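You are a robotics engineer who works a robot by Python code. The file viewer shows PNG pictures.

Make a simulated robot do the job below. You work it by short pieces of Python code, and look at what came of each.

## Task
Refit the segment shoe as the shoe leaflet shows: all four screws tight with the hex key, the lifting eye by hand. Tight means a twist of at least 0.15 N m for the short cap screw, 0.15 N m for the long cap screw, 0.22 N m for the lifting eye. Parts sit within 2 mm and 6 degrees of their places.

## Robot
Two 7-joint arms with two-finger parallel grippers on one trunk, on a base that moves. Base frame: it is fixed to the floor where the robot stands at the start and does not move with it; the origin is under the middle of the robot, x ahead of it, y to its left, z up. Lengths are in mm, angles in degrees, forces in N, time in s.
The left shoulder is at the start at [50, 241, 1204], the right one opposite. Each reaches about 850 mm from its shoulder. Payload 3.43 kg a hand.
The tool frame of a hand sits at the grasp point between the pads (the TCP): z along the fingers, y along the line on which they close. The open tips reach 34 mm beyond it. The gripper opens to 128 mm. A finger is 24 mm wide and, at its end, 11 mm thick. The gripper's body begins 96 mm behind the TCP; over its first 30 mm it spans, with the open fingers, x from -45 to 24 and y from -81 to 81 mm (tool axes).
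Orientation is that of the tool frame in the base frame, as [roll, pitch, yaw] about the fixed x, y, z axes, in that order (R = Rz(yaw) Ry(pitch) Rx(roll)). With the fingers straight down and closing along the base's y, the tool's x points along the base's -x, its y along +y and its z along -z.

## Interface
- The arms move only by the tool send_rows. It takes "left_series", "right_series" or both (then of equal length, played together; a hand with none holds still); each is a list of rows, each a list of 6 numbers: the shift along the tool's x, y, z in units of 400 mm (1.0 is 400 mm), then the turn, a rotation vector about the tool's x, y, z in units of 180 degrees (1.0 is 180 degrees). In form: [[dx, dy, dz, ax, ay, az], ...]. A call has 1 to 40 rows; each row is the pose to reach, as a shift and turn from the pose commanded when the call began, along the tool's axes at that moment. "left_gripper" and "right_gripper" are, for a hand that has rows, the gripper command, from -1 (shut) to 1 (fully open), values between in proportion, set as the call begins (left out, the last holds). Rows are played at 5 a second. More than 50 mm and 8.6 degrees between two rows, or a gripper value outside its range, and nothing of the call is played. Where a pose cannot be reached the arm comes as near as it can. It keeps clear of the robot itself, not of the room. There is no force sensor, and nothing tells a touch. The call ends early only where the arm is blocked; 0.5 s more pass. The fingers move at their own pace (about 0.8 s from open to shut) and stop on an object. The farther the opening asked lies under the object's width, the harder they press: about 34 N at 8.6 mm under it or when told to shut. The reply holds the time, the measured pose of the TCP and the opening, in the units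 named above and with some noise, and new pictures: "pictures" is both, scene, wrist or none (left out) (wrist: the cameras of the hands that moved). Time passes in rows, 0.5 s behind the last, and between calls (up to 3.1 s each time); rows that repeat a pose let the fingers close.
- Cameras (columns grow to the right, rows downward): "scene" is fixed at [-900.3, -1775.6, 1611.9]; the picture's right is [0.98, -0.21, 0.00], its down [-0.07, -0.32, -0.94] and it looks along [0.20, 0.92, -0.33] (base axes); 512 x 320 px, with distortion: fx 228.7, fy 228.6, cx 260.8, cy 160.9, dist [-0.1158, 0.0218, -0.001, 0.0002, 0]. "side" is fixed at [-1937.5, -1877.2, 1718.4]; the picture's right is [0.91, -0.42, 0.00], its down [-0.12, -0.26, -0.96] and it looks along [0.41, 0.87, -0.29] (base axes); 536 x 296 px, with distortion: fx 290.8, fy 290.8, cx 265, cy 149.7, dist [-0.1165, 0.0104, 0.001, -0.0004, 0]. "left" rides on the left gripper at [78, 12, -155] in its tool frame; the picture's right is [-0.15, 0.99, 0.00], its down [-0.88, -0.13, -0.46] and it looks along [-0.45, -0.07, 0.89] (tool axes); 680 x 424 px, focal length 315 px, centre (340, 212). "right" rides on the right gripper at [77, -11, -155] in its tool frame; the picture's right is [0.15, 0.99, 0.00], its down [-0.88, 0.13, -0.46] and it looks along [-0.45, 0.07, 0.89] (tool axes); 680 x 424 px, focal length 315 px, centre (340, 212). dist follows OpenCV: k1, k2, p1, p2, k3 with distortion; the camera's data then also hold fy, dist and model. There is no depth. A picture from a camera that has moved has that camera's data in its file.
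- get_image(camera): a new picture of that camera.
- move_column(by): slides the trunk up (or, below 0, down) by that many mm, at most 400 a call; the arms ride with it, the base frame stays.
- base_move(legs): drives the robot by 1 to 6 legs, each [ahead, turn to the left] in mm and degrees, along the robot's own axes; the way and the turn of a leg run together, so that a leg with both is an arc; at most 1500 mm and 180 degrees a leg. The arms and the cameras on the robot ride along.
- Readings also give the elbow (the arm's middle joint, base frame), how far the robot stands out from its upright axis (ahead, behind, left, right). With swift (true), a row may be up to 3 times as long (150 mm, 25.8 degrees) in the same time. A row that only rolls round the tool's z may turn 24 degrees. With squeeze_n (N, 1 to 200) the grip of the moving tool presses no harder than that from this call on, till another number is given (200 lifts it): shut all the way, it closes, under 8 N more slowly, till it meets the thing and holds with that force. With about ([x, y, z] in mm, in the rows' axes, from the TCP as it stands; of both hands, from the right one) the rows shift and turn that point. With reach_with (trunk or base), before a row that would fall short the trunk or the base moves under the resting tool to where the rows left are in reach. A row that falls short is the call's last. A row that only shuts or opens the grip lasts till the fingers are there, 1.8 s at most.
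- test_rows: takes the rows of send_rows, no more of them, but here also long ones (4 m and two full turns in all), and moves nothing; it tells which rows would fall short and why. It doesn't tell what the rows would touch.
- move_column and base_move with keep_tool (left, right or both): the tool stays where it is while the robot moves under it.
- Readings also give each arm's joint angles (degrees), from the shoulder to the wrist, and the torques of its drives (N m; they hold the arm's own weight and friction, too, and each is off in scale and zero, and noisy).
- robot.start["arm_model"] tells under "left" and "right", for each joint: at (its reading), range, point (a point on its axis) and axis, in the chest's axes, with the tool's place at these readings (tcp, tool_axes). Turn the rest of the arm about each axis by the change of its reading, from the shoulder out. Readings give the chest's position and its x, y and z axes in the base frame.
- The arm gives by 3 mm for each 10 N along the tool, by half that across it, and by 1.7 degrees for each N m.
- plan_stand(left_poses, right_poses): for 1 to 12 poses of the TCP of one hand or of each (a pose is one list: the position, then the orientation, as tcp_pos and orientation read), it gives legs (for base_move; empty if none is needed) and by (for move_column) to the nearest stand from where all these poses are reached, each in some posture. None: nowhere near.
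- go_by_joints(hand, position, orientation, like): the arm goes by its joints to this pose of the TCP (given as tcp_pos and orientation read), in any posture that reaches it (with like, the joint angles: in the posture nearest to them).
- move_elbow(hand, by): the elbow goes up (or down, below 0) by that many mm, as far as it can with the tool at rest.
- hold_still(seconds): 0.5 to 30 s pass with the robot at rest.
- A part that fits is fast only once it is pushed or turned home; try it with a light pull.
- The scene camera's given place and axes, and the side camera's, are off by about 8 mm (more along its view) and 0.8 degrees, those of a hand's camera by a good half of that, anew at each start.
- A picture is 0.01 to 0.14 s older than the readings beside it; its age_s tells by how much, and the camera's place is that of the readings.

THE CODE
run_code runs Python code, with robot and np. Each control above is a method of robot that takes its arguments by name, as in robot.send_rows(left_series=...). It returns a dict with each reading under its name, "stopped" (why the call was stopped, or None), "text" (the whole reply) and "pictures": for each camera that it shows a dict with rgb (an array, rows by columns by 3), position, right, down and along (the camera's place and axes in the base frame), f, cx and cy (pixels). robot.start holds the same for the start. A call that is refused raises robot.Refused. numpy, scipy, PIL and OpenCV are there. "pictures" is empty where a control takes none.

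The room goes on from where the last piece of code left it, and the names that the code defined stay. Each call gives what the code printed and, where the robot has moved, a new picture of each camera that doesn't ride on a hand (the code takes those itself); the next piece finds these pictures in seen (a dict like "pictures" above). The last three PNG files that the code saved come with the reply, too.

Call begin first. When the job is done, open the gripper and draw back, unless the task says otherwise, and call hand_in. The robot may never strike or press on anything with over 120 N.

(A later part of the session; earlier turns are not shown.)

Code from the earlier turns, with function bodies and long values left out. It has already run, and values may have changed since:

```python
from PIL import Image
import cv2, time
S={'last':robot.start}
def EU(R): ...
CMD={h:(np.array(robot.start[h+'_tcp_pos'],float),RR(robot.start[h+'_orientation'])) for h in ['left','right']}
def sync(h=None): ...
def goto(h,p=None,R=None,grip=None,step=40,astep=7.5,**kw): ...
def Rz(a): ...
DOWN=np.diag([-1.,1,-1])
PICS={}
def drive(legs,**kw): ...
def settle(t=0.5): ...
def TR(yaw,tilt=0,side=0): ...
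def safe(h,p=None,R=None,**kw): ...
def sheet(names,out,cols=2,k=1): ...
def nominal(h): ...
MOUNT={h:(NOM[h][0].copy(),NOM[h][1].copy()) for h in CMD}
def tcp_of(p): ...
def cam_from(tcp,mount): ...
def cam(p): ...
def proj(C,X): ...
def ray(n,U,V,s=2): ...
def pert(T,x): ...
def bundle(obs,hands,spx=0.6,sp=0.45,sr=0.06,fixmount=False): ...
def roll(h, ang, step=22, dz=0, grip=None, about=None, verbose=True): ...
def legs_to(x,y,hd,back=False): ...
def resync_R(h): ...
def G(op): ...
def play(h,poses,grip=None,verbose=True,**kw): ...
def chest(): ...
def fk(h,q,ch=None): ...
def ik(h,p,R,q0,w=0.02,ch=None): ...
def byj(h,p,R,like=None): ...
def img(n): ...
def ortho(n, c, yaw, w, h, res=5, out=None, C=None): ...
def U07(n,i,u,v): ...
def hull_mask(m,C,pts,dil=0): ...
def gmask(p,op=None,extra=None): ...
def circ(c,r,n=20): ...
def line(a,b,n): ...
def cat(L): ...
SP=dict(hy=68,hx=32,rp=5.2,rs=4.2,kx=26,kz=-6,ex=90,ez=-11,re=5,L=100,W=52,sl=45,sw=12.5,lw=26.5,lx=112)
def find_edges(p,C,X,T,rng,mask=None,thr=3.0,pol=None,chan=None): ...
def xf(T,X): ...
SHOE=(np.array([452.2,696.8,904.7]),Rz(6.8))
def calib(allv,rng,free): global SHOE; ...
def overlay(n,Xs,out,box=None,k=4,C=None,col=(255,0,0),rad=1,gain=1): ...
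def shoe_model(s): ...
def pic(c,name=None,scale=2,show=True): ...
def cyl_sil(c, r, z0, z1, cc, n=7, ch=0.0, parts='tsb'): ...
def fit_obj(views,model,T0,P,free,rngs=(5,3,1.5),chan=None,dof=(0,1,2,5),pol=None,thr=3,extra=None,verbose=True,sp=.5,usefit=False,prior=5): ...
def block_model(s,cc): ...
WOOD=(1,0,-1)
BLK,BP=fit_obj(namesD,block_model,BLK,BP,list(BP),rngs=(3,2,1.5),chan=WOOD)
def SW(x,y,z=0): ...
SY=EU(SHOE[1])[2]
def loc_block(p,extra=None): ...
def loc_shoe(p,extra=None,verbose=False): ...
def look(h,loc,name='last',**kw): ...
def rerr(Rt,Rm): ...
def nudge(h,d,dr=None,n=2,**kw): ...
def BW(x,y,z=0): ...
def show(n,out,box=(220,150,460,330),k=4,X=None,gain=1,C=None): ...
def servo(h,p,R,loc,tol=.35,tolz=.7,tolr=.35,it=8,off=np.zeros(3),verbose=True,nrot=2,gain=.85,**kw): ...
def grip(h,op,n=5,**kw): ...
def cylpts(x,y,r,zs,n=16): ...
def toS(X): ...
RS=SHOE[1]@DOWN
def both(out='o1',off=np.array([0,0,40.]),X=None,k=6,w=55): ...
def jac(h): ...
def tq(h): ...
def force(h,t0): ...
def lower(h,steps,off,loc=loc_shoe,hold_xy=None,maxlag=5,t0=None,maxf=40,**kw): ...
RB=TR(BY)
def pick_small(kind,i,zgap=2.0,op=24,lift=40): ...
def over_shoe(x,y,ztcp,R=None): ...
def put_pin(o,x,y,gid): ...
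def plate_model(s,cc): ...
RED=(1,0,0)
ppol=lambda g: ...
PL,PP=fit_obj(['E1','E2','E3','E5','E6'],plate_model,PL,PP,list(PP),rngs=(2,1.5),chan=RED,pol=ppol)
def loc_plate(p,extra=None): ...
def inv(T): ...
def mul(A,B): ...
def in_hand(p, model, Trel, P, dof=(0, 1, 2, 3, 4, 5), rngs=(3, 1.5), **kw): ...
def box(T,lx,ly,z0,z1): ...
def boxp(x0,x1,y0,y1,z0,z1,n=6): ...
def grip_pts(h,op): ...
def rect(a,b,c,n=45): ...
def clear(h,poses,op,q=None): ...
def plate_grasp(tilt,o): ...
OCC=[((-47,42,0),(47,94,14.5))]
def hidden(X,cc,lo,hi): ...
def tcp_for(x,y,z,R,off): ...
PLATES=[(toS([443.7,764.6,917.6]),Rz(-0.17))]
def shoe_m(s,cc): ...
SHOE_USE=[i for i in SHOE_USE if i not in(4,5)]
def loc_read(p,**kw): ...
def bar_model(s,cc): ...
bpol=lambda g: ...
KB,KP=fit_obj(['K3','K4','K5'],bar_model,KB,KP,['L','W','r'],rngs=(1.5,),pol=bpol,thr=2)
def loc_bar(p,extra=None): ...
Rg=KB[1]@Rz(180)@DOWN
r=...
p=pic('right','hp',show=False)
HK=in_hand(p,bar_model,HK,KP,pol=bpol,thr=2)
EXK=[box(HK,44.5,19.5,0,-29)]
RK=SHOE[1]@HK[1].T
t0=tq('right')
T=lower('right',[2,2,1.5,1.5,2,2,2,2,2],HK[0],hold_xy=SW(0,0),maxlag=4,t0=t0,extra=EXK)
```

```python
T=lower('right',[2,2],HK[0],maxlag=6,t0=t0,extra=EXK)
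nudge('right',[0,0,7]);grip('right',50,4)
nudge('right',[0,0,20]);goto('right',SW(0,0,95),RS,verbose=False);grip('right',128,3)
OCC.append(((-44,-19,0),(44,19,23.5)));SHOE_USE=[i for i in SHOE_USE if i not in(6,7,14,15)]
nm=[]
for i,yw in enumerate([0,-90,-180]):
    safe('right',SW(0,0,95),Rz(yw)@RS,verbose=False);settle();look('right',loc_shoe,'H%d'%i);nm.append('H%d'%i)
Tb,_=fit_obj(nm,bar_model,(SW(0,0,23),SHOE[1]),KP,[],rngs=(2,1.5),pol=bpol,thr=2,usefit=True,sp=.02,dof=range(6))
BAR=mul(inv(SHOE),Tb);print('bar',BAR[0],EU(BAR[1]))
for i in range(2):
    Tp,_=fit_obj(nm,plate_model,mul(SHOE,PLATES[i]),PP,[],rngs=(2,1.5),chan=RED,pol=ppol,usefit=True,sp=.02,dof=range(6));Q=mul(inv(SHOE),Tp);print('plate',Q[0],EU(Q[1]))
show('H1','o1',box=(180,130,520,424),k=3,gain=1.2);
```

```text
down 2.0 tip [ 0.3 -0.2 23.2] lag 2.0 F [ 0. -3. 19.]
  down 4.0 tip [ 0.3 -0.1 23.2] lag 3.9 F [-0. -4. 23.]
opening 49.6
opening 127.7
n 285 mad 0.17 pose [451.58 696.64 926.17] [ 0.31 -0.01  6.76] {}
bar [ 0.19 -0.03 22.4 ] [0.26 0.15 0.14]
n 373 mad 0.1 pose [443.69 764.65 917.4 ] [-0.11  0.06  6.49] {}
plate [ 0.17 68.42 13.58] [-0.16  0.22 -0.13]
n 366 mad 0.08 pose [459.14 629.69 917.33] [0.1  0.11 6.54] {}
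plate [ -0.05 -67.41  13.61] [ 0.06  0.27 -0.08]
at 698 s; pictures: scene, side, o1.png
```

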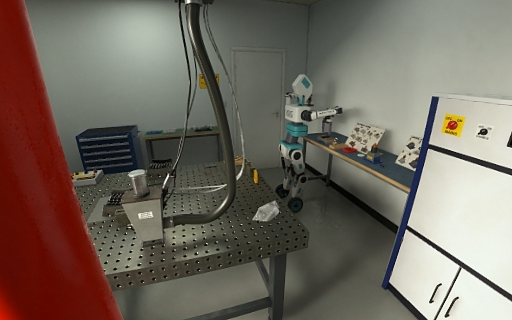

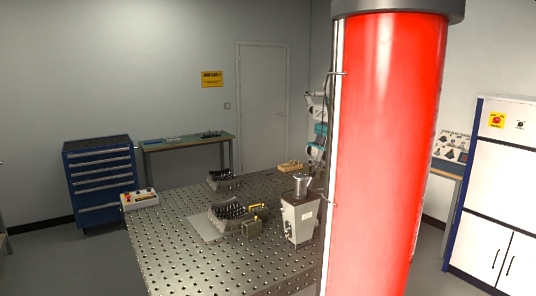

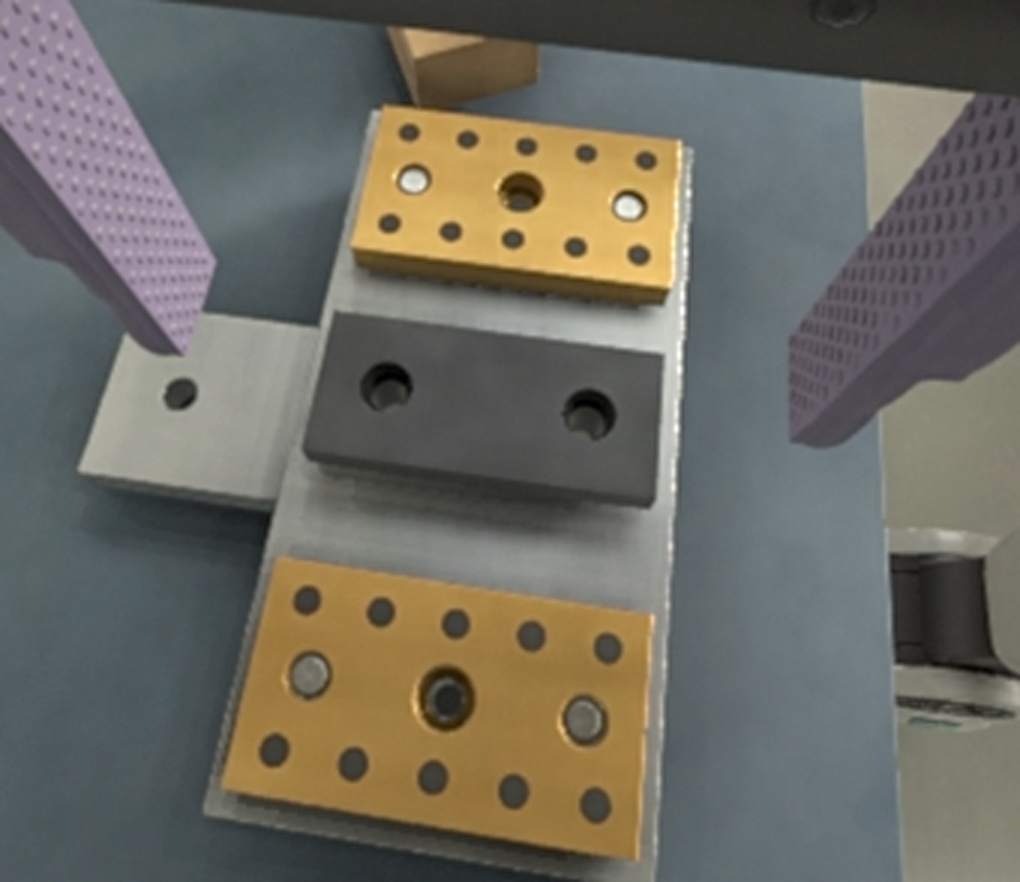

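```python
safe('right',[450,560,1060],TR(-100));safe('right',[470,450,1030],RB,grip=G(26))
safe('left',SW(0,260,190),TR(SY-90,20))
safe('left',SW(0,240,110),TR(SY-90,70),step=25)
safe('left',SW(0,230,70),TR(SY-90,72),step=15)
# re-register the block
safe('right',BW(10,10,85),RB,grip=1,verbose=False);settle();pic('right','D6',show=False)
safe('right',BW(0,0,85),Rz(-90)@RB,verbose=False);settle();pic('right','D7',show=False)
BLK,BP=fit_obj(['D6','D7'],block_model,BLK,BP,[],rngs=(4,2,1.5),chan=WOOD,dof=(0,1,5))
pic('left','pl',show=False);sheet(['D6','pl'],'s1')
```

```text
right t 700.4 pos [ 447.   561.9 1059.4] ori [179.6  -0.2  80.2] err [-3.   1.9 -0.6] [ 0.13 -0.43  0.2 ] open 127.7 q [108.8  55.4 -94.3 119.9 -75.5  94.2  -8.5]
right t 703.9 pos [ 470.2  450.9 1030.9] ori [ 179.9    0.1 -174. ] err [0.2 0.9 0.9] [ 0.11 -0.09 -0.08] open 26.0 q [ 102.8   72.   -92.9  116.4  -82.4   96.5 -134.3]
left t 705.1 pos [ 421.5  952.6 1093.6] ori [179.7  19.8  96.5] err [ 0.55 -2.13 -0.38] [ 0.23 -0.26 -0.02] open 5.5 q [ 133.8   51.9 -122.9  113.2  -52.2   68.4  138.5]
left t 706.9 pos [ 422.8  935.  1013.5] ori [179.6  70.   96.3] err [-0.68  0.05 -0.47] [ 0.02 -0.14  0.06] open 5.5 q [  92.1   71.4 -113.5  107.8  -15.1   49.4   79.2]
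left t 707.9 pos [423.9 925.  974.2] ori [180.   71.8  96.5] err [-0.84 -0.07  0.24] [ 0.2   0.02 -0.12] open 5.5 q [  84.2   67.9 -112.6  104.5  -11.    47.6   70.5]
n 278 mad 0.13 pose [475.03 417.76 893.86] [0. 0. 6.] {}
at 713 s; pictures: scene, side, s1.png
```

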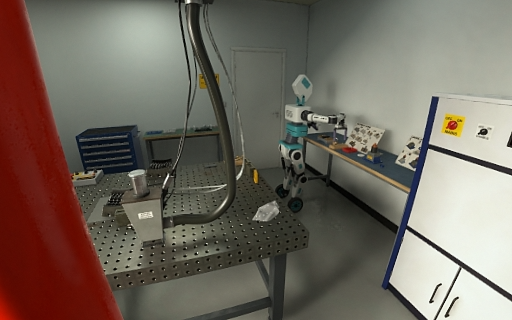

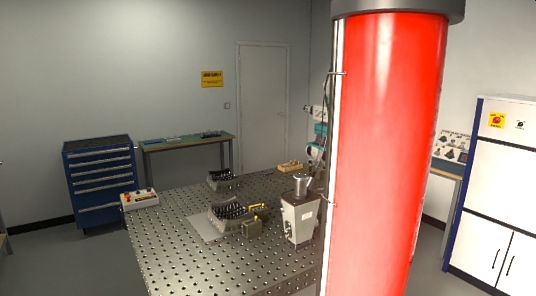

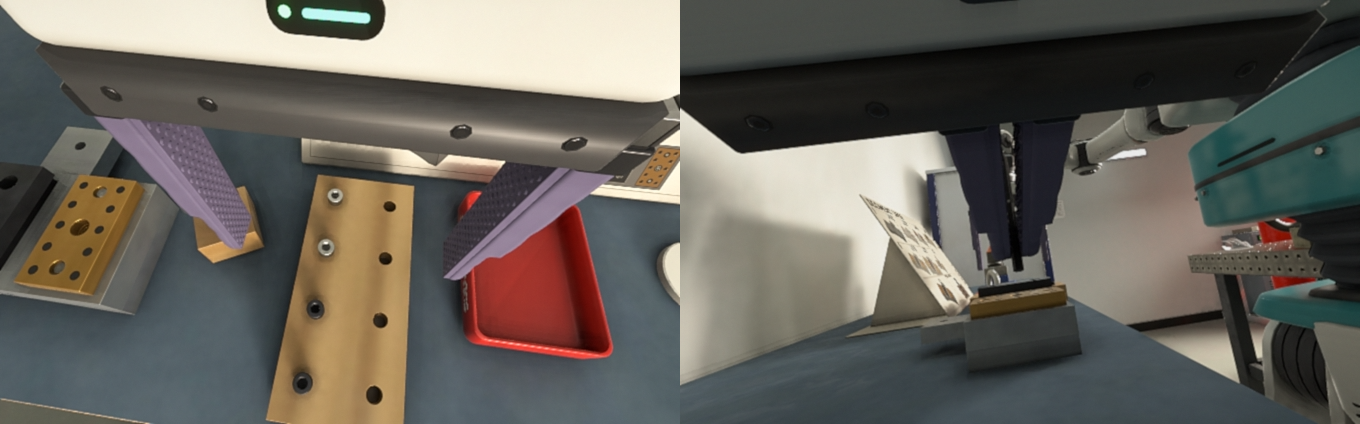

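```python
safe('left',SW(-75,225,62),TR(SY-90,66),step=15)
RB=TR(EU(BLK[1])[2])
o=pick_small('s',2,zgap=3.3,op=26,lift=45)
show('gq','o2',box=(290,190,400,300),k=6)
over_shoe(0,68,75);settle()
T=look('right',loc_shoe)
pl=pic('left','pl',show=False)
X=xf(T,np.vstack([[(s*4,0,o[2]+z) for s in(1,-1) for z in(0,8,10,12,14,16)],[(s*6.3,0,o[2]) for s in (1,-1)]])+[o[0],0,0])
u=proj(cam('pl'),xf(T,[0,0,40]))[0]
overlay('pl',X,'o1',box=(u[0]-45,u[1]-30,u[0]+45,u[1]+50),k=11,gain=1.5);
```

```text
left t 714.5 pos [349.8 913.4 965.8] ori [-180.    65.7   96.7] err [-1.04  1.94  0.06] [0.3  0.03 0.08] open 5.5 q [  90.6   77.3 -121.6  121.2  -23.7   38.3   77.7]
servo [-2.6  0.8 -4.9] [-0.2  0.4 -1. ] rot [ 0.08 -0.07 -0.04]
servo [ 0.5  0.3 -2.6] [ 0.1 -0.7 -1.3] [ 0.2 -0.3  1.1] [ 0.2 -0.4  0.1] rot [ 0.02 -0.07 -0.07]
opening 12.5
base in tool [-0.17 -0.35 37.86]
F [0. 0. 0.]
at 732 s; pictures: scene, side, o2.png, o1.png
```

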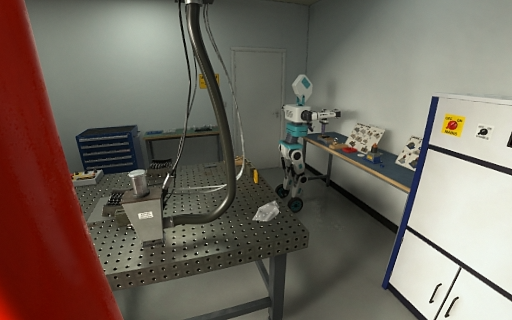

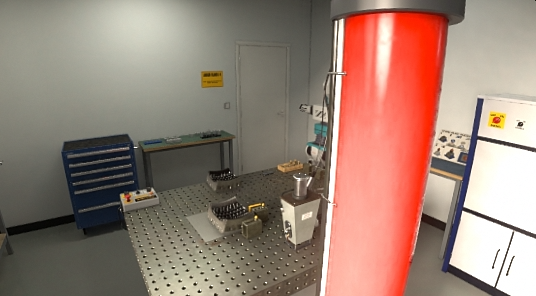

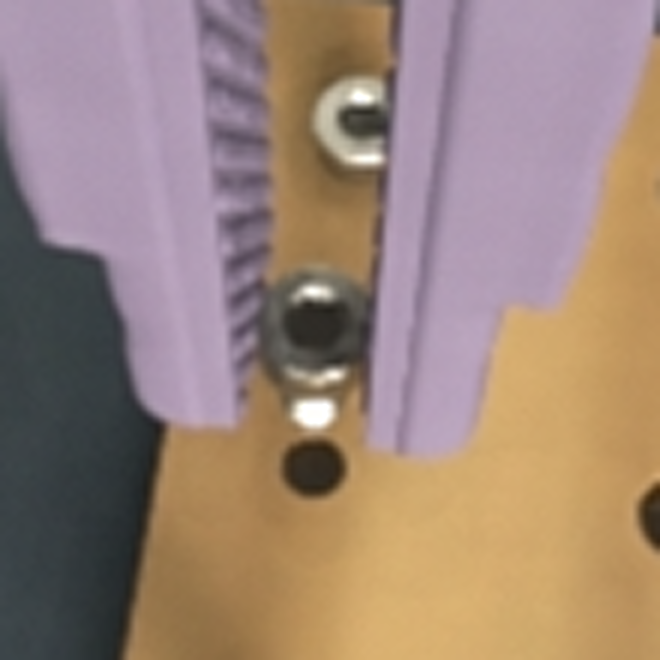

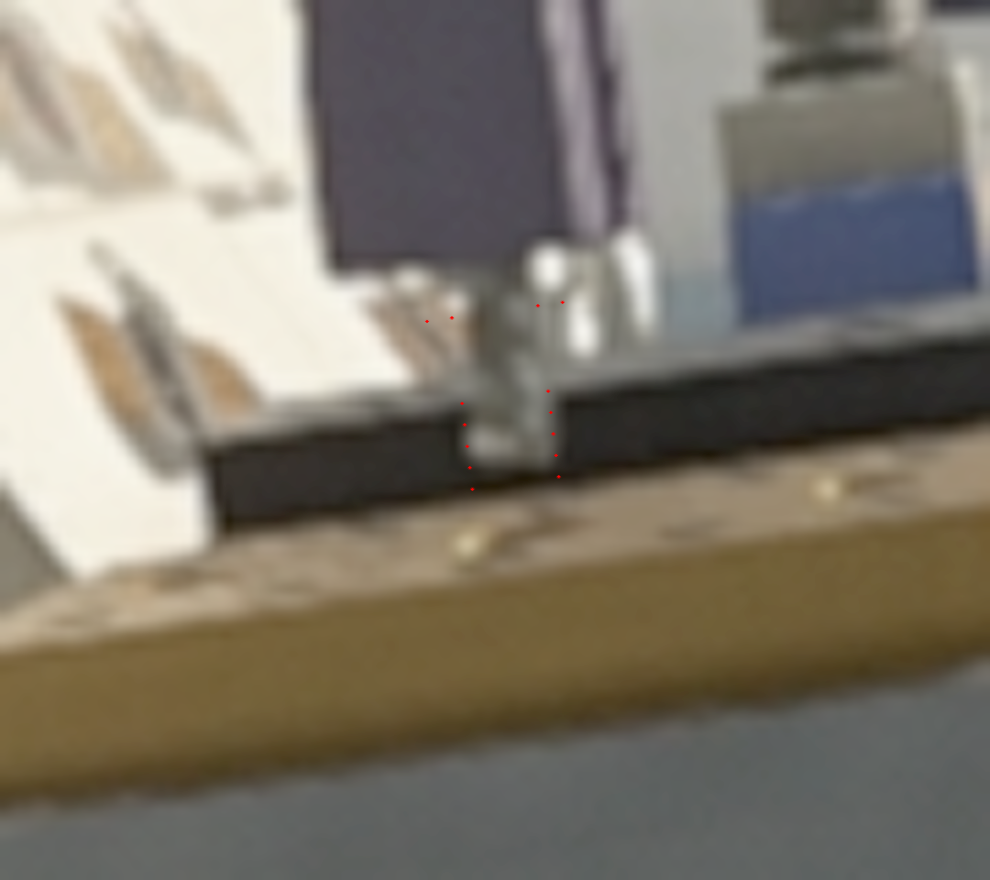

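```python
off=np.array([o[0],-0.1,o[2]+14.4])
servo('right',SW(0,68,22),RS,loc_shoe,off=off,tol=.4)
for i in range(8):
    roll('right',30,step=10,verbose=False)
    T=look('right',loc_shoe);print(30*(i+1),toS(xf(T,[0,0,off[2]])[0]).round(1),rerr(T[1],CMD['right'][1]).round(1),np.array(S['last']['right_joint angles']).round(1))
roll('right',-240,step=20,verbose=False)
T=look('right',loc_shoe);print(0,toS(xf(T,[0,0,off[2]])[0]).round(1),rerr(T[1],CMD['right'][1]).round(1),np.array(S['last']['right_joint angles']).round(1))
```

```text
servo [-0.3 -0.2  1.2] [-0.4 -0.2  0.3] [-0.3  0.9  0.1] [-0.5 -0.1 -0. ] [ 0.5 -0.4  0.2] [ 0.6 -0.5 -0.8] [-0.3 -0.3  0.1] [0.6 0.6 0.4] [-0.6 -0.7 -0.2] rot [-0.06 -0.04  0.05]
30 [ 0.8 67.8 21.7] [-0.2 -0.  -0.1] [ 97.   17.3 -96.7 102.2 -84.6  84.2 -65.2]
60 [ 0.8 67.7 21.4] [ 0.1 -0.2 -0. ] [ 97.4  17.5 -97.1 102.5 -84.5  83.5 -35.4]
90 [ 0.5 68.1 22.3] [-0.2  0.  -0.2] [ 97.9  17.1 -97.7 102.1 -83.8  83.4  -5.4]
120 [ 0.5 68.  22.1] [-0.2  0.3  0.1] [ 98.4  17.1 -98.3 102.  -83.3  82.9  24.2]
150 [ 1.4 67.8 21.1] [ 0.  -0.4 -0.2] [ 100.2   16.9 -100.1  102.4  -82.3   81.1   54.6]
180 [ 1.6 67.7 22.9] [-0.1 -0.2 -0. ] [ 101.2   16.7 -100.9  102.2  -81.4   80.6   84.2]
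210 [ 1.3 67.6 22.5] [-0.2 -0.1  0.1] [ 102.8   16.3 -102.7  102.1  -79.9   79.   113.8]
240 [ 1.8 67.3 21.9] [-0.1 -0.3  0. ] [ 103.9   16.2 -104.   102.2  -79.2   77.7  143.6]
0 [ 2.  67.7 22. ] [ 0.1 -0.1 -0.2] [ 95.2  17.7 -94.5 102.1 -85.9  85.9 -95.3]
at 747 s; pictures: scene, side
```

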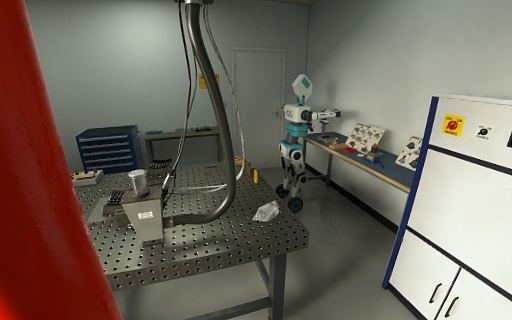

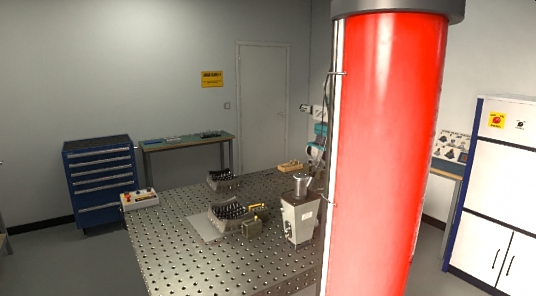

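```python
H=SW(0,68.1,0)
nudge('right',[0,0,-5])
servo('right',H+[0,0,16],RS,loc_shoe,off=off,tol=.5,it=5)
t0=tq('right')
T=lower('right',[3,3,3,2,2,2,1.5,1.5,1.5,1.5],off,hold_xy=H,maxlag=2.3,t0=t0)
both(k=7,w=45)
```

```text
servo [-2.1  0.2 -1.7] [ 1.   0.8 -0.2] [-0.1 -0.1 -0.3] rot [-0.06  0.04 -0.13]
  down 3.0 tip [ 0.1 68.2 13.9] lag 0.6 F [-0. -0.  0.]
  down 6.0 tip [-0.3 69.7 10.1] lag -0.2 F [-0. -0. -0.]
  down 9.0 tip [ 0.5 68.4  7.4] lag 0.1 F [-0. -0. -0.]
  down 11.0 tip [ 0.4 68.1  5.6] lag 0.4 F [ 0.  0. -0.]
  down 13.0 tip [ 0.1 67.1  3.4] lag 0.1 F [-0.  0. -0.]
  down 15.0 tip [ 0.2 68.   1.2] lag -0.1 F [-0. -0.  0.]
  down 16.5 tip [ 0.2 68.  -1.2] lag -1.0 F [ 0. -0. -0.]
  down 18.0 tip [-0.3 68.2 -1.8] lag -0.1 F [ 0. -0.  2.]
  down 19.5 tip [-0.2 68.2 -1.8] lag 1.4 F [ 0. -0.  4.]
  down 21.0 tip [-0.2 68.3 -1.9] lag 2.9 F [ 0. -1.  6.]
at 755 s; pictures: scene, side, o1.png
```

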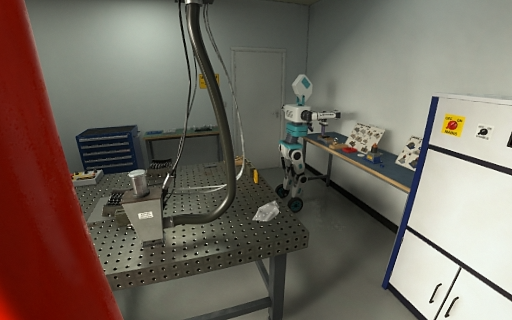

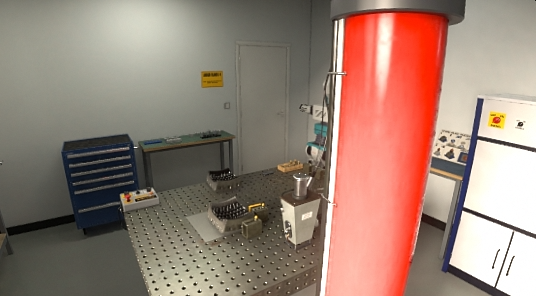

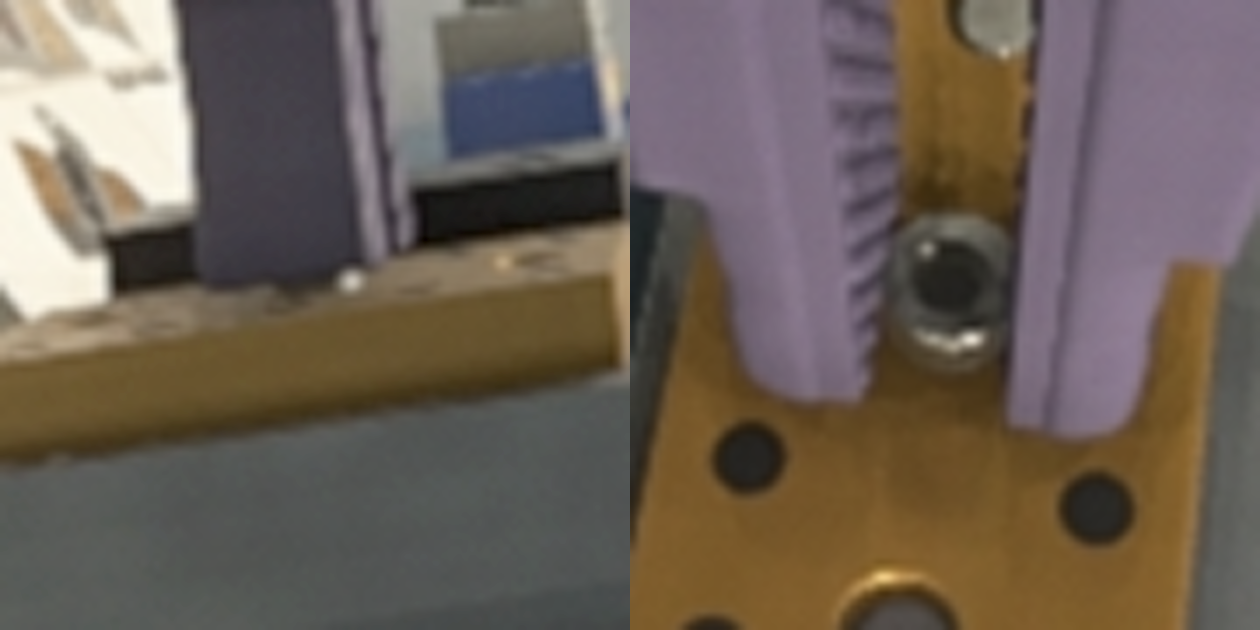

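```python
def turn(h,ang,chunk,off,H,t0=None,pitch=1.25,loc=loc_shoe,gain=.5,verbose=True,maxtq=None,step=10,**kw):
    n=int(round(abs(ang)/chunk));T=None
    if t0 is None: t0=tq(h)
    for i in range(n):
        roll(h,ang/n,step=step,dz=pitch*ang/n/360,verbose=False)
        T=look(h,loc,**kw);tip=xf(T,off)[0];e=np.array(H)[:2]-tip[:2]
        d7=tq(h)[6]-t0[6];lagr=rerr(T[1],CMD[h][1])[2]
        if verbose: print('  %4.0f tip'%(ang/n*(i+1)),toS(tip).round(1),'F',force(h,t0).round(0),'t7 %.2f lag %.1f j7 %.0f'%(d7,lagr,S['last'][h+'_joint angles'][6]),'op',S['last'][h+'_opening'])
        if maxtq and abs(d7)>maxtq: break
        if np.linalg.norm(e)>.5: CMD[h]=CMD[h];nudge(h,np.r_[e*gain,0],n=1)
    return T
T=turn('right',240,30,off,H,t0=t0)
both(k=7,w=45)
```

```text
30 tip [ 0.  67.5 -2.3] F [ 0. -1.  7.] t7 0.00 lag 0.5 j7 -65 op 12.5
    60 tip [-0.1 67.6 -4.1] F [ 2. -3.  3.] t7 0.06 lag -0.0 j7 -35 op 12.4
    90 tip [-0.3 68.1 -3.7] F [ 1. -1.  3.] t7 0.03 lag -0.1 j7 -5 op 12.4
   120 tip [-0.1 68.1 -3.3] F [ 2. -5.  3.] t7 0.11 lag -0.1 j7 25 op 12.4
   150 tip [ 0.1 68.1 -3.9] F [ 2. -3.  5.] t7 0.10 lag 0.1 j7 55 op 12.4
   180 tip [-0.2 68.  -4.8] F [-0. -3.  6.] t7 0.11 lag 0.3 j7 85 op 11.9
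   210 tip [-0.4 68.5 -4.4] F [ 1. -1.  4.] t7 0.01 lag -0.2 j7 116 op 11.7
   240 tip [-0.1 68.7 -4.4] F [0. 0. 3.] t7 -0.03 lag -0.1 j7 145 op 11.7
at 763 s; pictures: scene, side, o1.png
```

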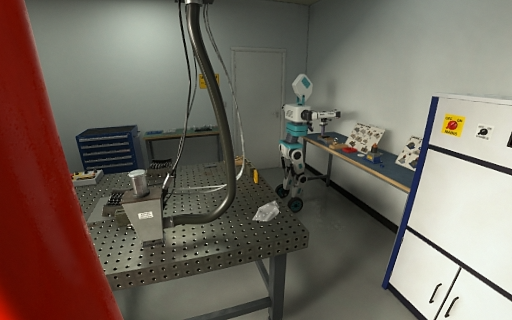

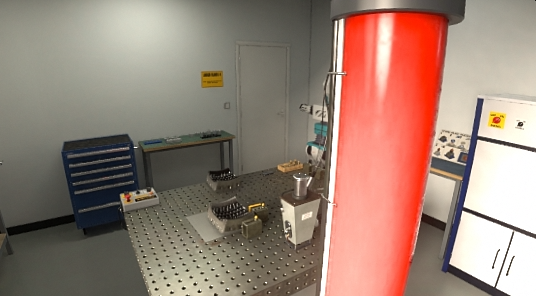

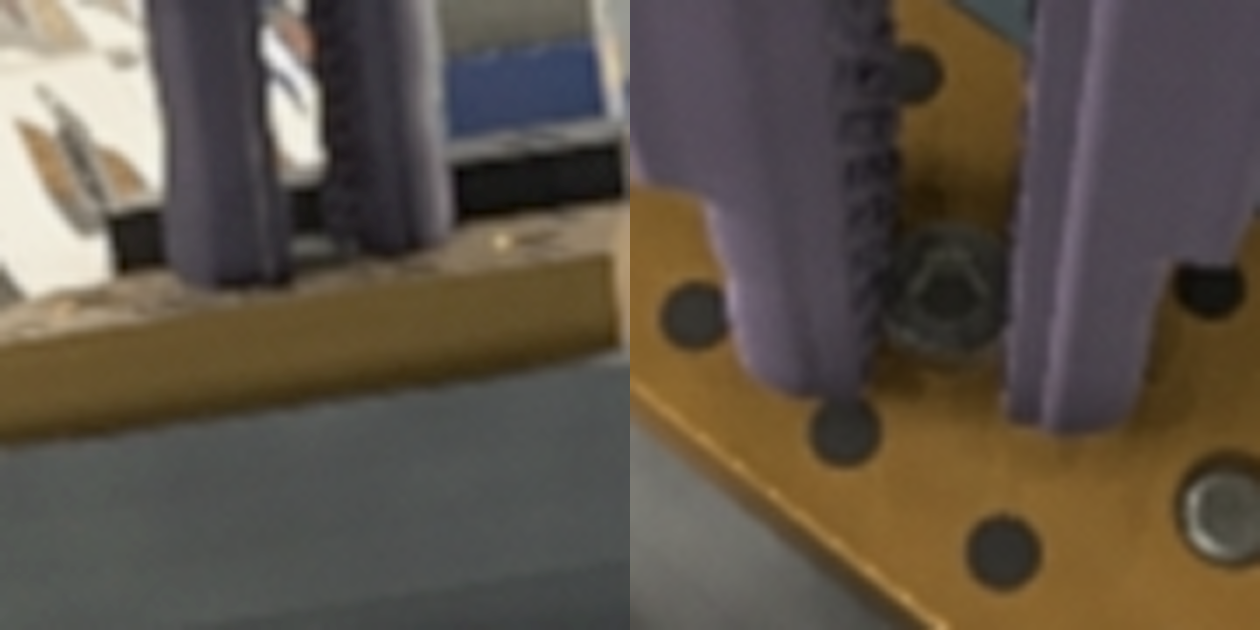

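```python
nudge('right',[0,0,1.5]);grip('right',30,4)
nudge('right',[0,0,30]);grip('right',70,3)
nm=[]
for i in range(4):
    if i: roll('right',-80,verbose=False)
    settle();look('right',loc_shoe,'J%d'%i);nm.append('J%d'%i)
def head_strip(nm,x,y,z,out,w=26,res=13,gain=1.3):
    ims=[ortho(n,SW(x,y,z),SY,w,w,res) for n in nm]
    I=np.hstack(ims);I=(255*(I/255.)**(1/gain)).astype(np.uint8).copy()
    for i in range(len(nm)):
        c=(int((i+.5)*w*res),int(w*res/2))
        for a in range(0,360,30): cv2.circle(I,(int(c[0]+6.5*res*np.cos(np.radians(a))),int(c[1]+6.5*res*np.sin(np.radians(a)))),1,(255,0,0),-1)
        cv2.circle(I,c,1,(255,0,0),-1)
    if out: Image.fromarray(I).save(out+'.png')
    return I
Image.fromarray(np.vstack([head_strip(nm,0,68,z,None) for z in (16,14)])).save('o1.png')
pic('left','pl',show=False);u=proj(cam('pl'),SW(0,68,15))[0]
overlay('pl',np.array([SW(x,68,z) for x in(-9,9) for z in(13.6,15.6,17.6,19.6)]),'o2',box=(u[0]-35,u[1]-20,u[0]+35,u[1]+20),k=12,gain=1.5);
```

```text
opening 29.7
opening 69.6
at 773 s; pictures: scene, side, o1.png, o2.png
```

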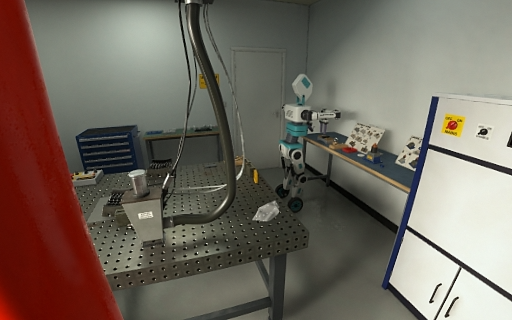

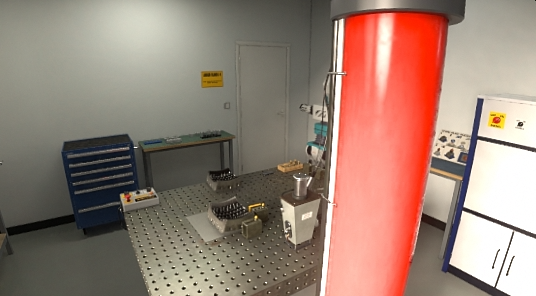

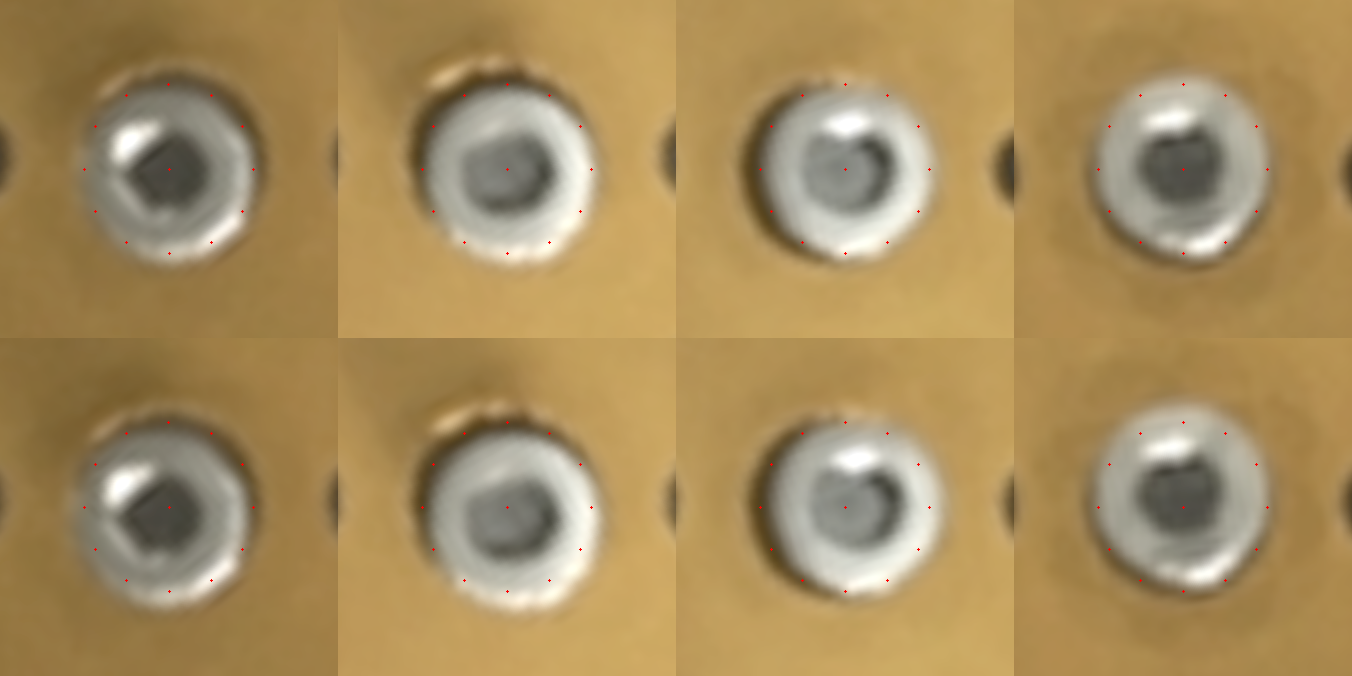

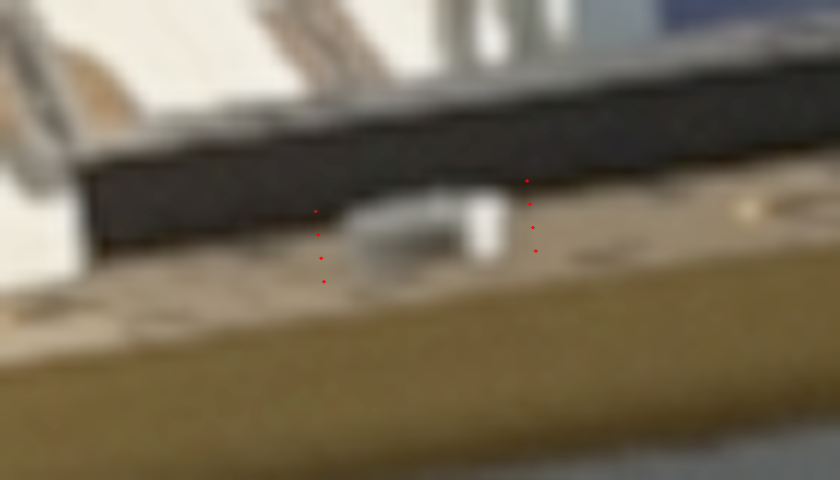

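```python
o=pick_small('s',3,zgap=3.5,op=26,lift=45)
show('gq','o2',box=(290,190,400,300),k=4)
off=np.array([o[0],-0.1,o[2]+14.4])
over_shoe(0,-68,75)
H=SW(0,-67.85,0)
servo('right',H+[0,0,17],RS,loc_shoe,off=off,tol=.5,it=6)
t0=tq('right')
T=lower('right',[3,3,3,2,2,2,1.5,1.5,1.5,1.5,1.5],off,hold_xy=H,maxlag=2.3,t0=t0)
assert toS(xf(T,off)[0])[2]<-0.8
T=turn('right',210,30,off,H,t0=t0,pitch=2.5)
both(k=6,w=45)
```

```text
servo [-0.4  0.1 -5.7] [-0.2  0.3 -0.7] [-0.2 -0.7  0.3] rot [ 0.23 -0.2  -0.23]
servo [-1.3 -0.4 -2.1] [ 0.   1.2 -0.6] [ 0.2 -0.4 -0.5] [ 0.1 -0.7  0.2] [0.2 0.3 0. ] rot [-0.23 -0.15 -0.16]
opening 12.0
base in tool [-0.37  0.13 37.93]
F [ 0.  0. -1.]
servo [-2.4 -0.8 -6.1] [ 1.6 -0.1  0.6] [-0.6  0.2 -0.4] [0.6 1.1 0.6] [ 0.2 -1.  -0.1] [-0.6  0.2  0.7] [-0.6  0.2 -0.2] rot [ 0.17  0.23 -0.07]
  down 3.0 tip [ -1.5 -67.8  14.1] lag -0.2 F [-0. -1.  2.]
  down 6.0 tip [  0.6 -67.5  11.6] lag 0.3 F [-0. -1.  3.]
  down 9.0 tip [  0.6 -67.7   8.9] lag 0.7 F [-1. -1.  3.]
  down 11.0 tip [ -0.8 -68.2   6.8] lag 0.6 F [-0. -1.  2.]
  down 13.0 tip [  0.3 -68.5   4.5] lag 0.3 F [-0. -1.  2.]
  down 15.0 tip [ -0.3 -67.    2.2] lag 0.0 F [ 0. -0. -0.]
  down 16.5 tip [  0.4 -68.2   1.7] lag 1.0 F [-1. -1.  2.]
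  down 18.0 tip [ -0.7 -68.    0.8] lag 1.6 F [-0. -1.  1.]
  down 19.5 tip [ -0.3 -68.   -1. ] lag 1.3 F [-0. -1.  2.]
  down 21.0 tip [ -0.3 -67.9  -1.2] lag 2.6 F [-0. -1.  6.]
    30 tip [  0.1 -68.   -3.7] F [ 0. -0.  2.] t7 0.05 lag 0.2 j7 -77 op 12.0
    60 tip [  0.2 -68.2  -4.3] F [ 2. -0.  0.] t7 0.04 lag 0.0 j7 -46 op 12.2
    90 tip [  0.1 -67.9  -4.3] F [-2.  0. -1.] t7 0.06 lag -0.1 j7 -17 op 12.1
   120 tip [ -0.1 -67.8  -4.1] F [-1. -0.  1.] t7 0.07 lag -0.1 j7 13 op 12.1
   150 tip [ -0.3 -67.9  -4.4] F [-0. -1.  2.] t7 0.10 lag -0.0 j7 43 op 11.9
   180 tip [ -0.1 -68.   -3.9] F [-0. -2.  1.] t7 0.07 lag -0.0 j7 73 op 11.9
   210 tip [ -0.  -67.6  -4. ] F [-1. -1.  5.] t7 0.08 lag 0.1 j7 103 op 11.9
at 807 s; pictures: scene, side, o2.png, o1.png
```

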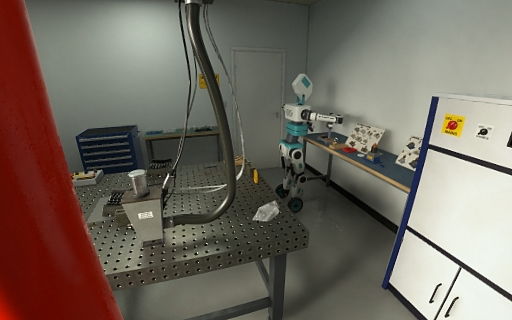

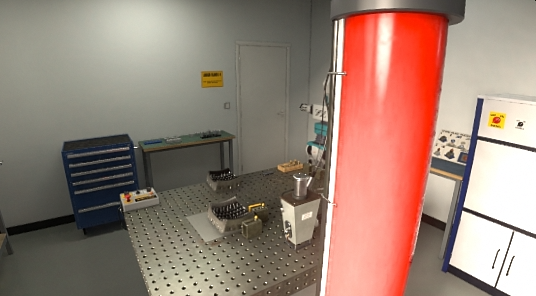

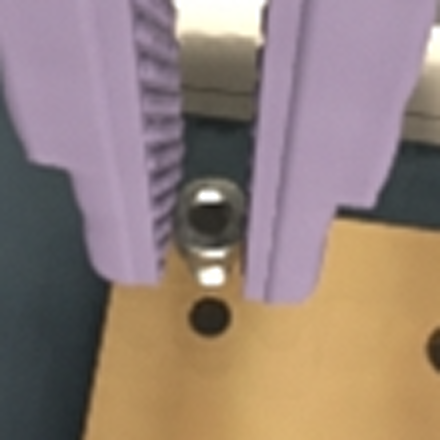

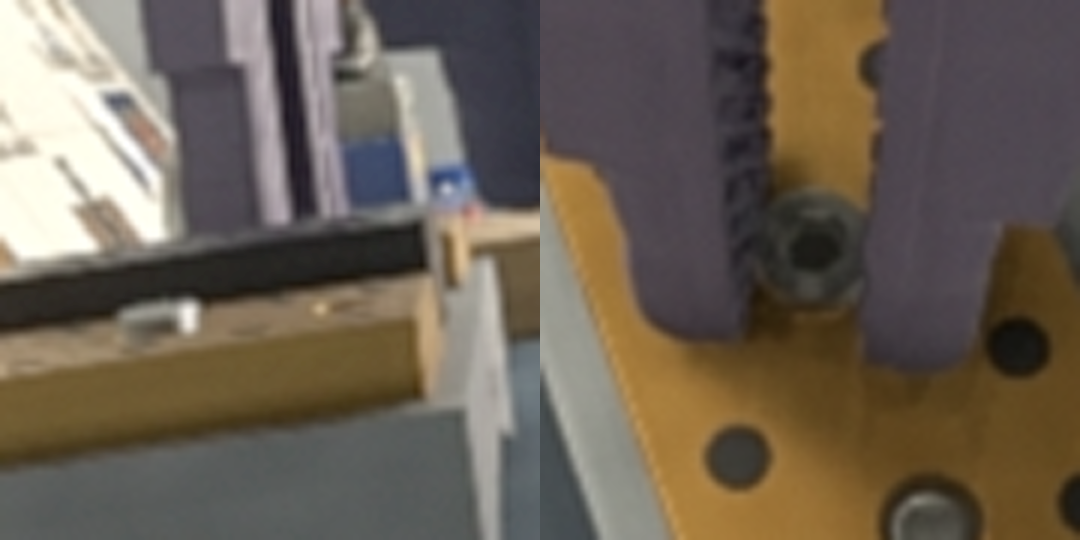

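```python
for i in range(4):
    nudge('right',[0,0,1.2]);T=look('right',loc_shoe);print(toS(xf(T,off)[0]).round(1),'cmd',toS(xf(CMD['right'],off)[0]).round(1),force('right',t0).round(0))
both(k=6,w=45)
```

```text
[  0.1 -67.6  -4. ] cmd [ -0.8 -67.7  -2.6] [ 1.  0. -2.]
[ -0.1 -67.7  -4.1] cmd [ -0.8 -67.7  -1.4] [ 1.  3. -5.]
[  0.  -67.5  -4.1] cmd [ -0.8 -67.7  -0.2] [  1.   4. -11.]
[  0.  -67.5  -4. ] cmd [ -0.8 -67.7   1. ] [  2.   4. -12.]
at 809 s; pictures: scene, side, o1.png
```

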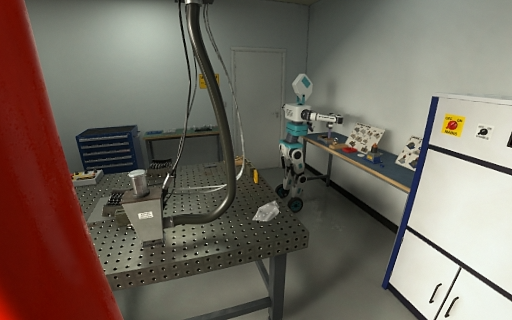

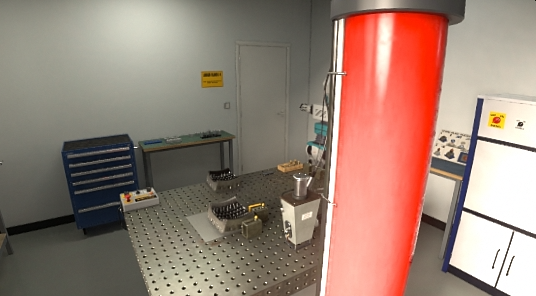

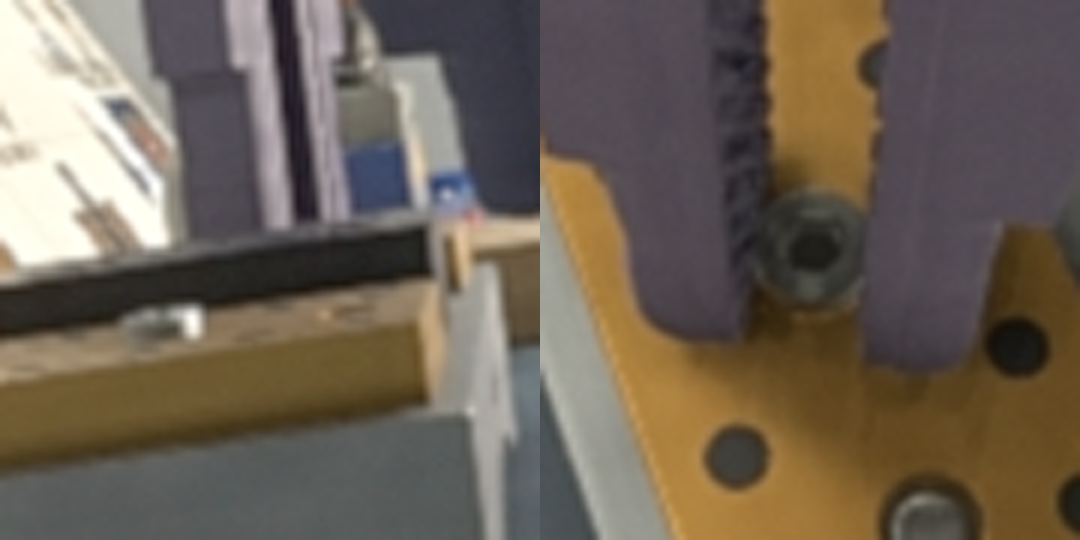

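```python
nudge('right',[0,0,-4]);grip('right',30,4)
nudge('right',[0,0,30]);goto('right',SW(0,-68,130),verbose=False);roll('right',-210,verbose=False)
safe('right',SW(0,-20,230),RS,grip=G(60))
RH=SHOE[1]@TR(-90,90);LH=SW(0,151,106)
safe('left',SW(-30,210,110),SHOE[1]@TR(-90,80),step=20)
safe('left',LH,RH,step=20)
safe('right',SW(20,50,215),RS);settle();pic('right','M0',show=False)
safe('right',SW(0,110,235),Rz(60)@RS) if 0 else None
safe('right',SW(-10,90,240),Rz(-70)@RS);settle();pic('right','M1',show=False)
TL=tcp_of(pic('left','pl',show=False))
KEYL=np.array([[22,0,31],[-69.3,0,31],[-69.3,32,31]])
a=overlay('M0',xf(TL,KEYL),None,box=(120,130,400,380),k=2.5,rad=2,gain=1.3);b=overlay('M1',xf(TL,KEYL),None,box=(200,130,480,380),k=2.5,rad=2,gain=1.3)
Image.fromarray(np.hstack([a,b])).save('o1.png')
```

```text
opening 29.7
right t 817.5 pos [ 453.7  677.1 1132.2] ori [-180.     0.1 -173.1] err [ 0.58  0.55 -1.55] [-0.05  0.06  0.28] open 59.7 q [ 106.6   31.4  -81.5  104.6  -71.6  102.6 -103.4]
left t 819.3 pos [ 395.7  903.4 1012.5] ori [178.8  79.6  95.5] err [-1.44  1.71 -1.36] [ 0.35 -0.01  0.06] open 5.5 q [  80.1   71.3 -109.7  111.5   -4.2   46.3   64.2]
left t 820.6 pos [ 433.3  848.8 1010.3] ori [103.9  89.6  20.3] err [-0.45  2.25  0.41] [ 0.07 -0.22 -0.22] open 5.5 q [  69.9   57.9 -103.5  102.2    9.1   47.2   51.7]
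right t 821.5 pos [ 466.   748.8 1117.9] ori [-179.9   -0.1 -173.2] err [ 1.04  0.4  -0.97] [-0.18  0.24  0.18] open 59.7 q [ 104.7   18.4  -83.4   94.2  -75.   100.1 -101.8]
right t 824.3 pos [ 429.1  785.9 1144.5] ori [179.8   0.6 116.5] err [-1.38  1.25  0.69] [-0.32 -0.33 -0.12] open 59.7 q [113.8  12.4 -87.4  93.2 -66.7  96.5 -27. ]
at 825 s; pictures: scene, side, o1.png
```

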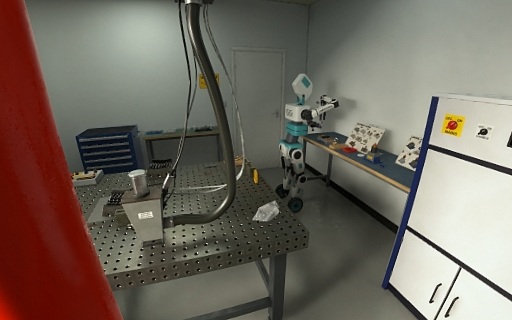

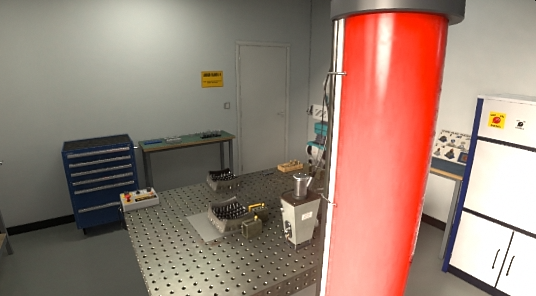

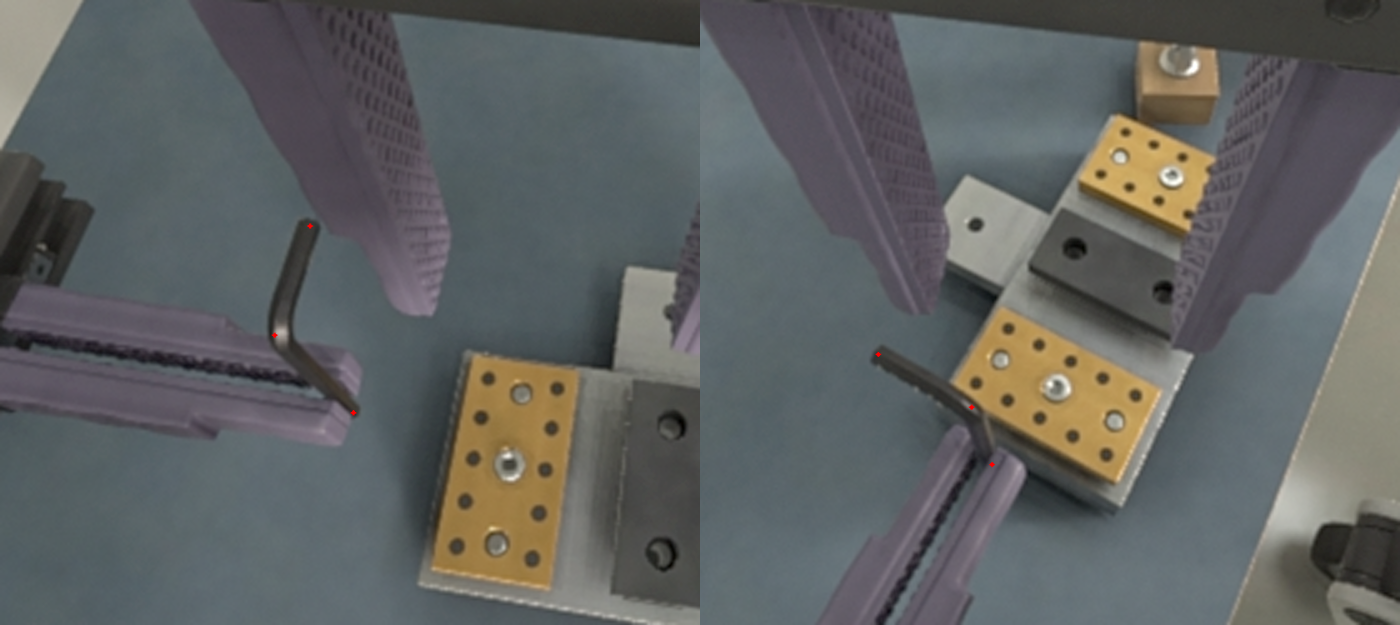

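```python
def seg_sil(a,b,r,cc,n):
    a=np.array(a,float);b=np.array(b,float);d=(b-a)/np.linalg.norm(b-a);c=a+((np.arange(n)+.5)/n)[:,None]*(b-a)
    m=np.cross(d,cc-c);m/=np.linalg.norm(m,axis=1)[:,None]
    return [(c+r*m,np.tile(d,(n,1))),(c-r*m,np.tile(-d,(n,1)))]
KYP=dict(r=3.0,L=91.3)
def key_model(s,cc,lo=80):
    return cat(seg_sil((0,0,-1.5),(0,0,-lo),s['r'],cc,26)+seg_sil((-10,0,-s['L']),(-31,0,-s['L']),s['r'],cc,8))
KinL=(np.array([22.,0,31]),np.array([[0,0,1.],[-1,0,0],[0,-1,0]]))
print(np.linalg.det(KinL[1]))
KW=mul(TL,KinL);print(toS(KW[0]),EU(SHOE[1].T@KW[1]))
Rt=KW[1];pt=KW[0]-Rt@[0,0,81.3]
safe('right',pt+[0,0,60],Rt,grip=G(30),step=20)
servo('right',pt+[0,0,52],Rt,loc_read,tol=1,tolz=2,it=2)
a=show('last',None,box=(270,130,410,330),k=3.5,gain=1.3,X=xf(KW,key_model(KYP,xf(inv(KW),cam('last')[0])[0])[0]))
r=goto('right',CMD['right'][0]-[0,0,50],step=8)
servo('right',pt,Rt,loc_read,tol=.8,tolz=1,it=3)
b=show('last',None,box=(270,130,410,330),k=3.5,gain=1.3)
pic('left','pl',show=False);c=show('pl',None,box=(270,100,410,300),k=3.5,gain=1.5)
Image.fromarray(np.hstack([a,b,c])).save('o1.png')
```

```text
1.0
[ -0.18 122.28  83.58] [179.85   0.16 179.72]
right t 827.3 pos [ 435.2  819.3 1128. ] ori [-180.     0.1 -173.6] err [-1.31  1.6  -0.75] [-0.22  0.21  0.06] open 29.7 q [107.2   6.2 -83.2  87.3 -73.2  99.1 -96. ]
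servo [ 1.  -1.4 -6.9] [-0.8  0.6 -1. ] [-0.8  1.1 -0.2] rot [-0.21  0.11 -0.3 ]
right t 830.4 pos [ 435.8  818.8 1070.4] ori [ 179.5    0.4 -173.2] err [-0.83  1.82 -1.63] [0.04 0.03 0.33] open 29.7 q [101.9   7.7 -86.9  92.  -78.3  93.8 -94.6]
servo [ 0.6 -0.7 -2. ] [-1.1 -0.4 -0.3] [-0.2  0.8  0.9] [-0.1  0.4  0. ] rot [-0.16 -0.1   0.18]
at 832 s; pictures: scene, side, o1.png
```

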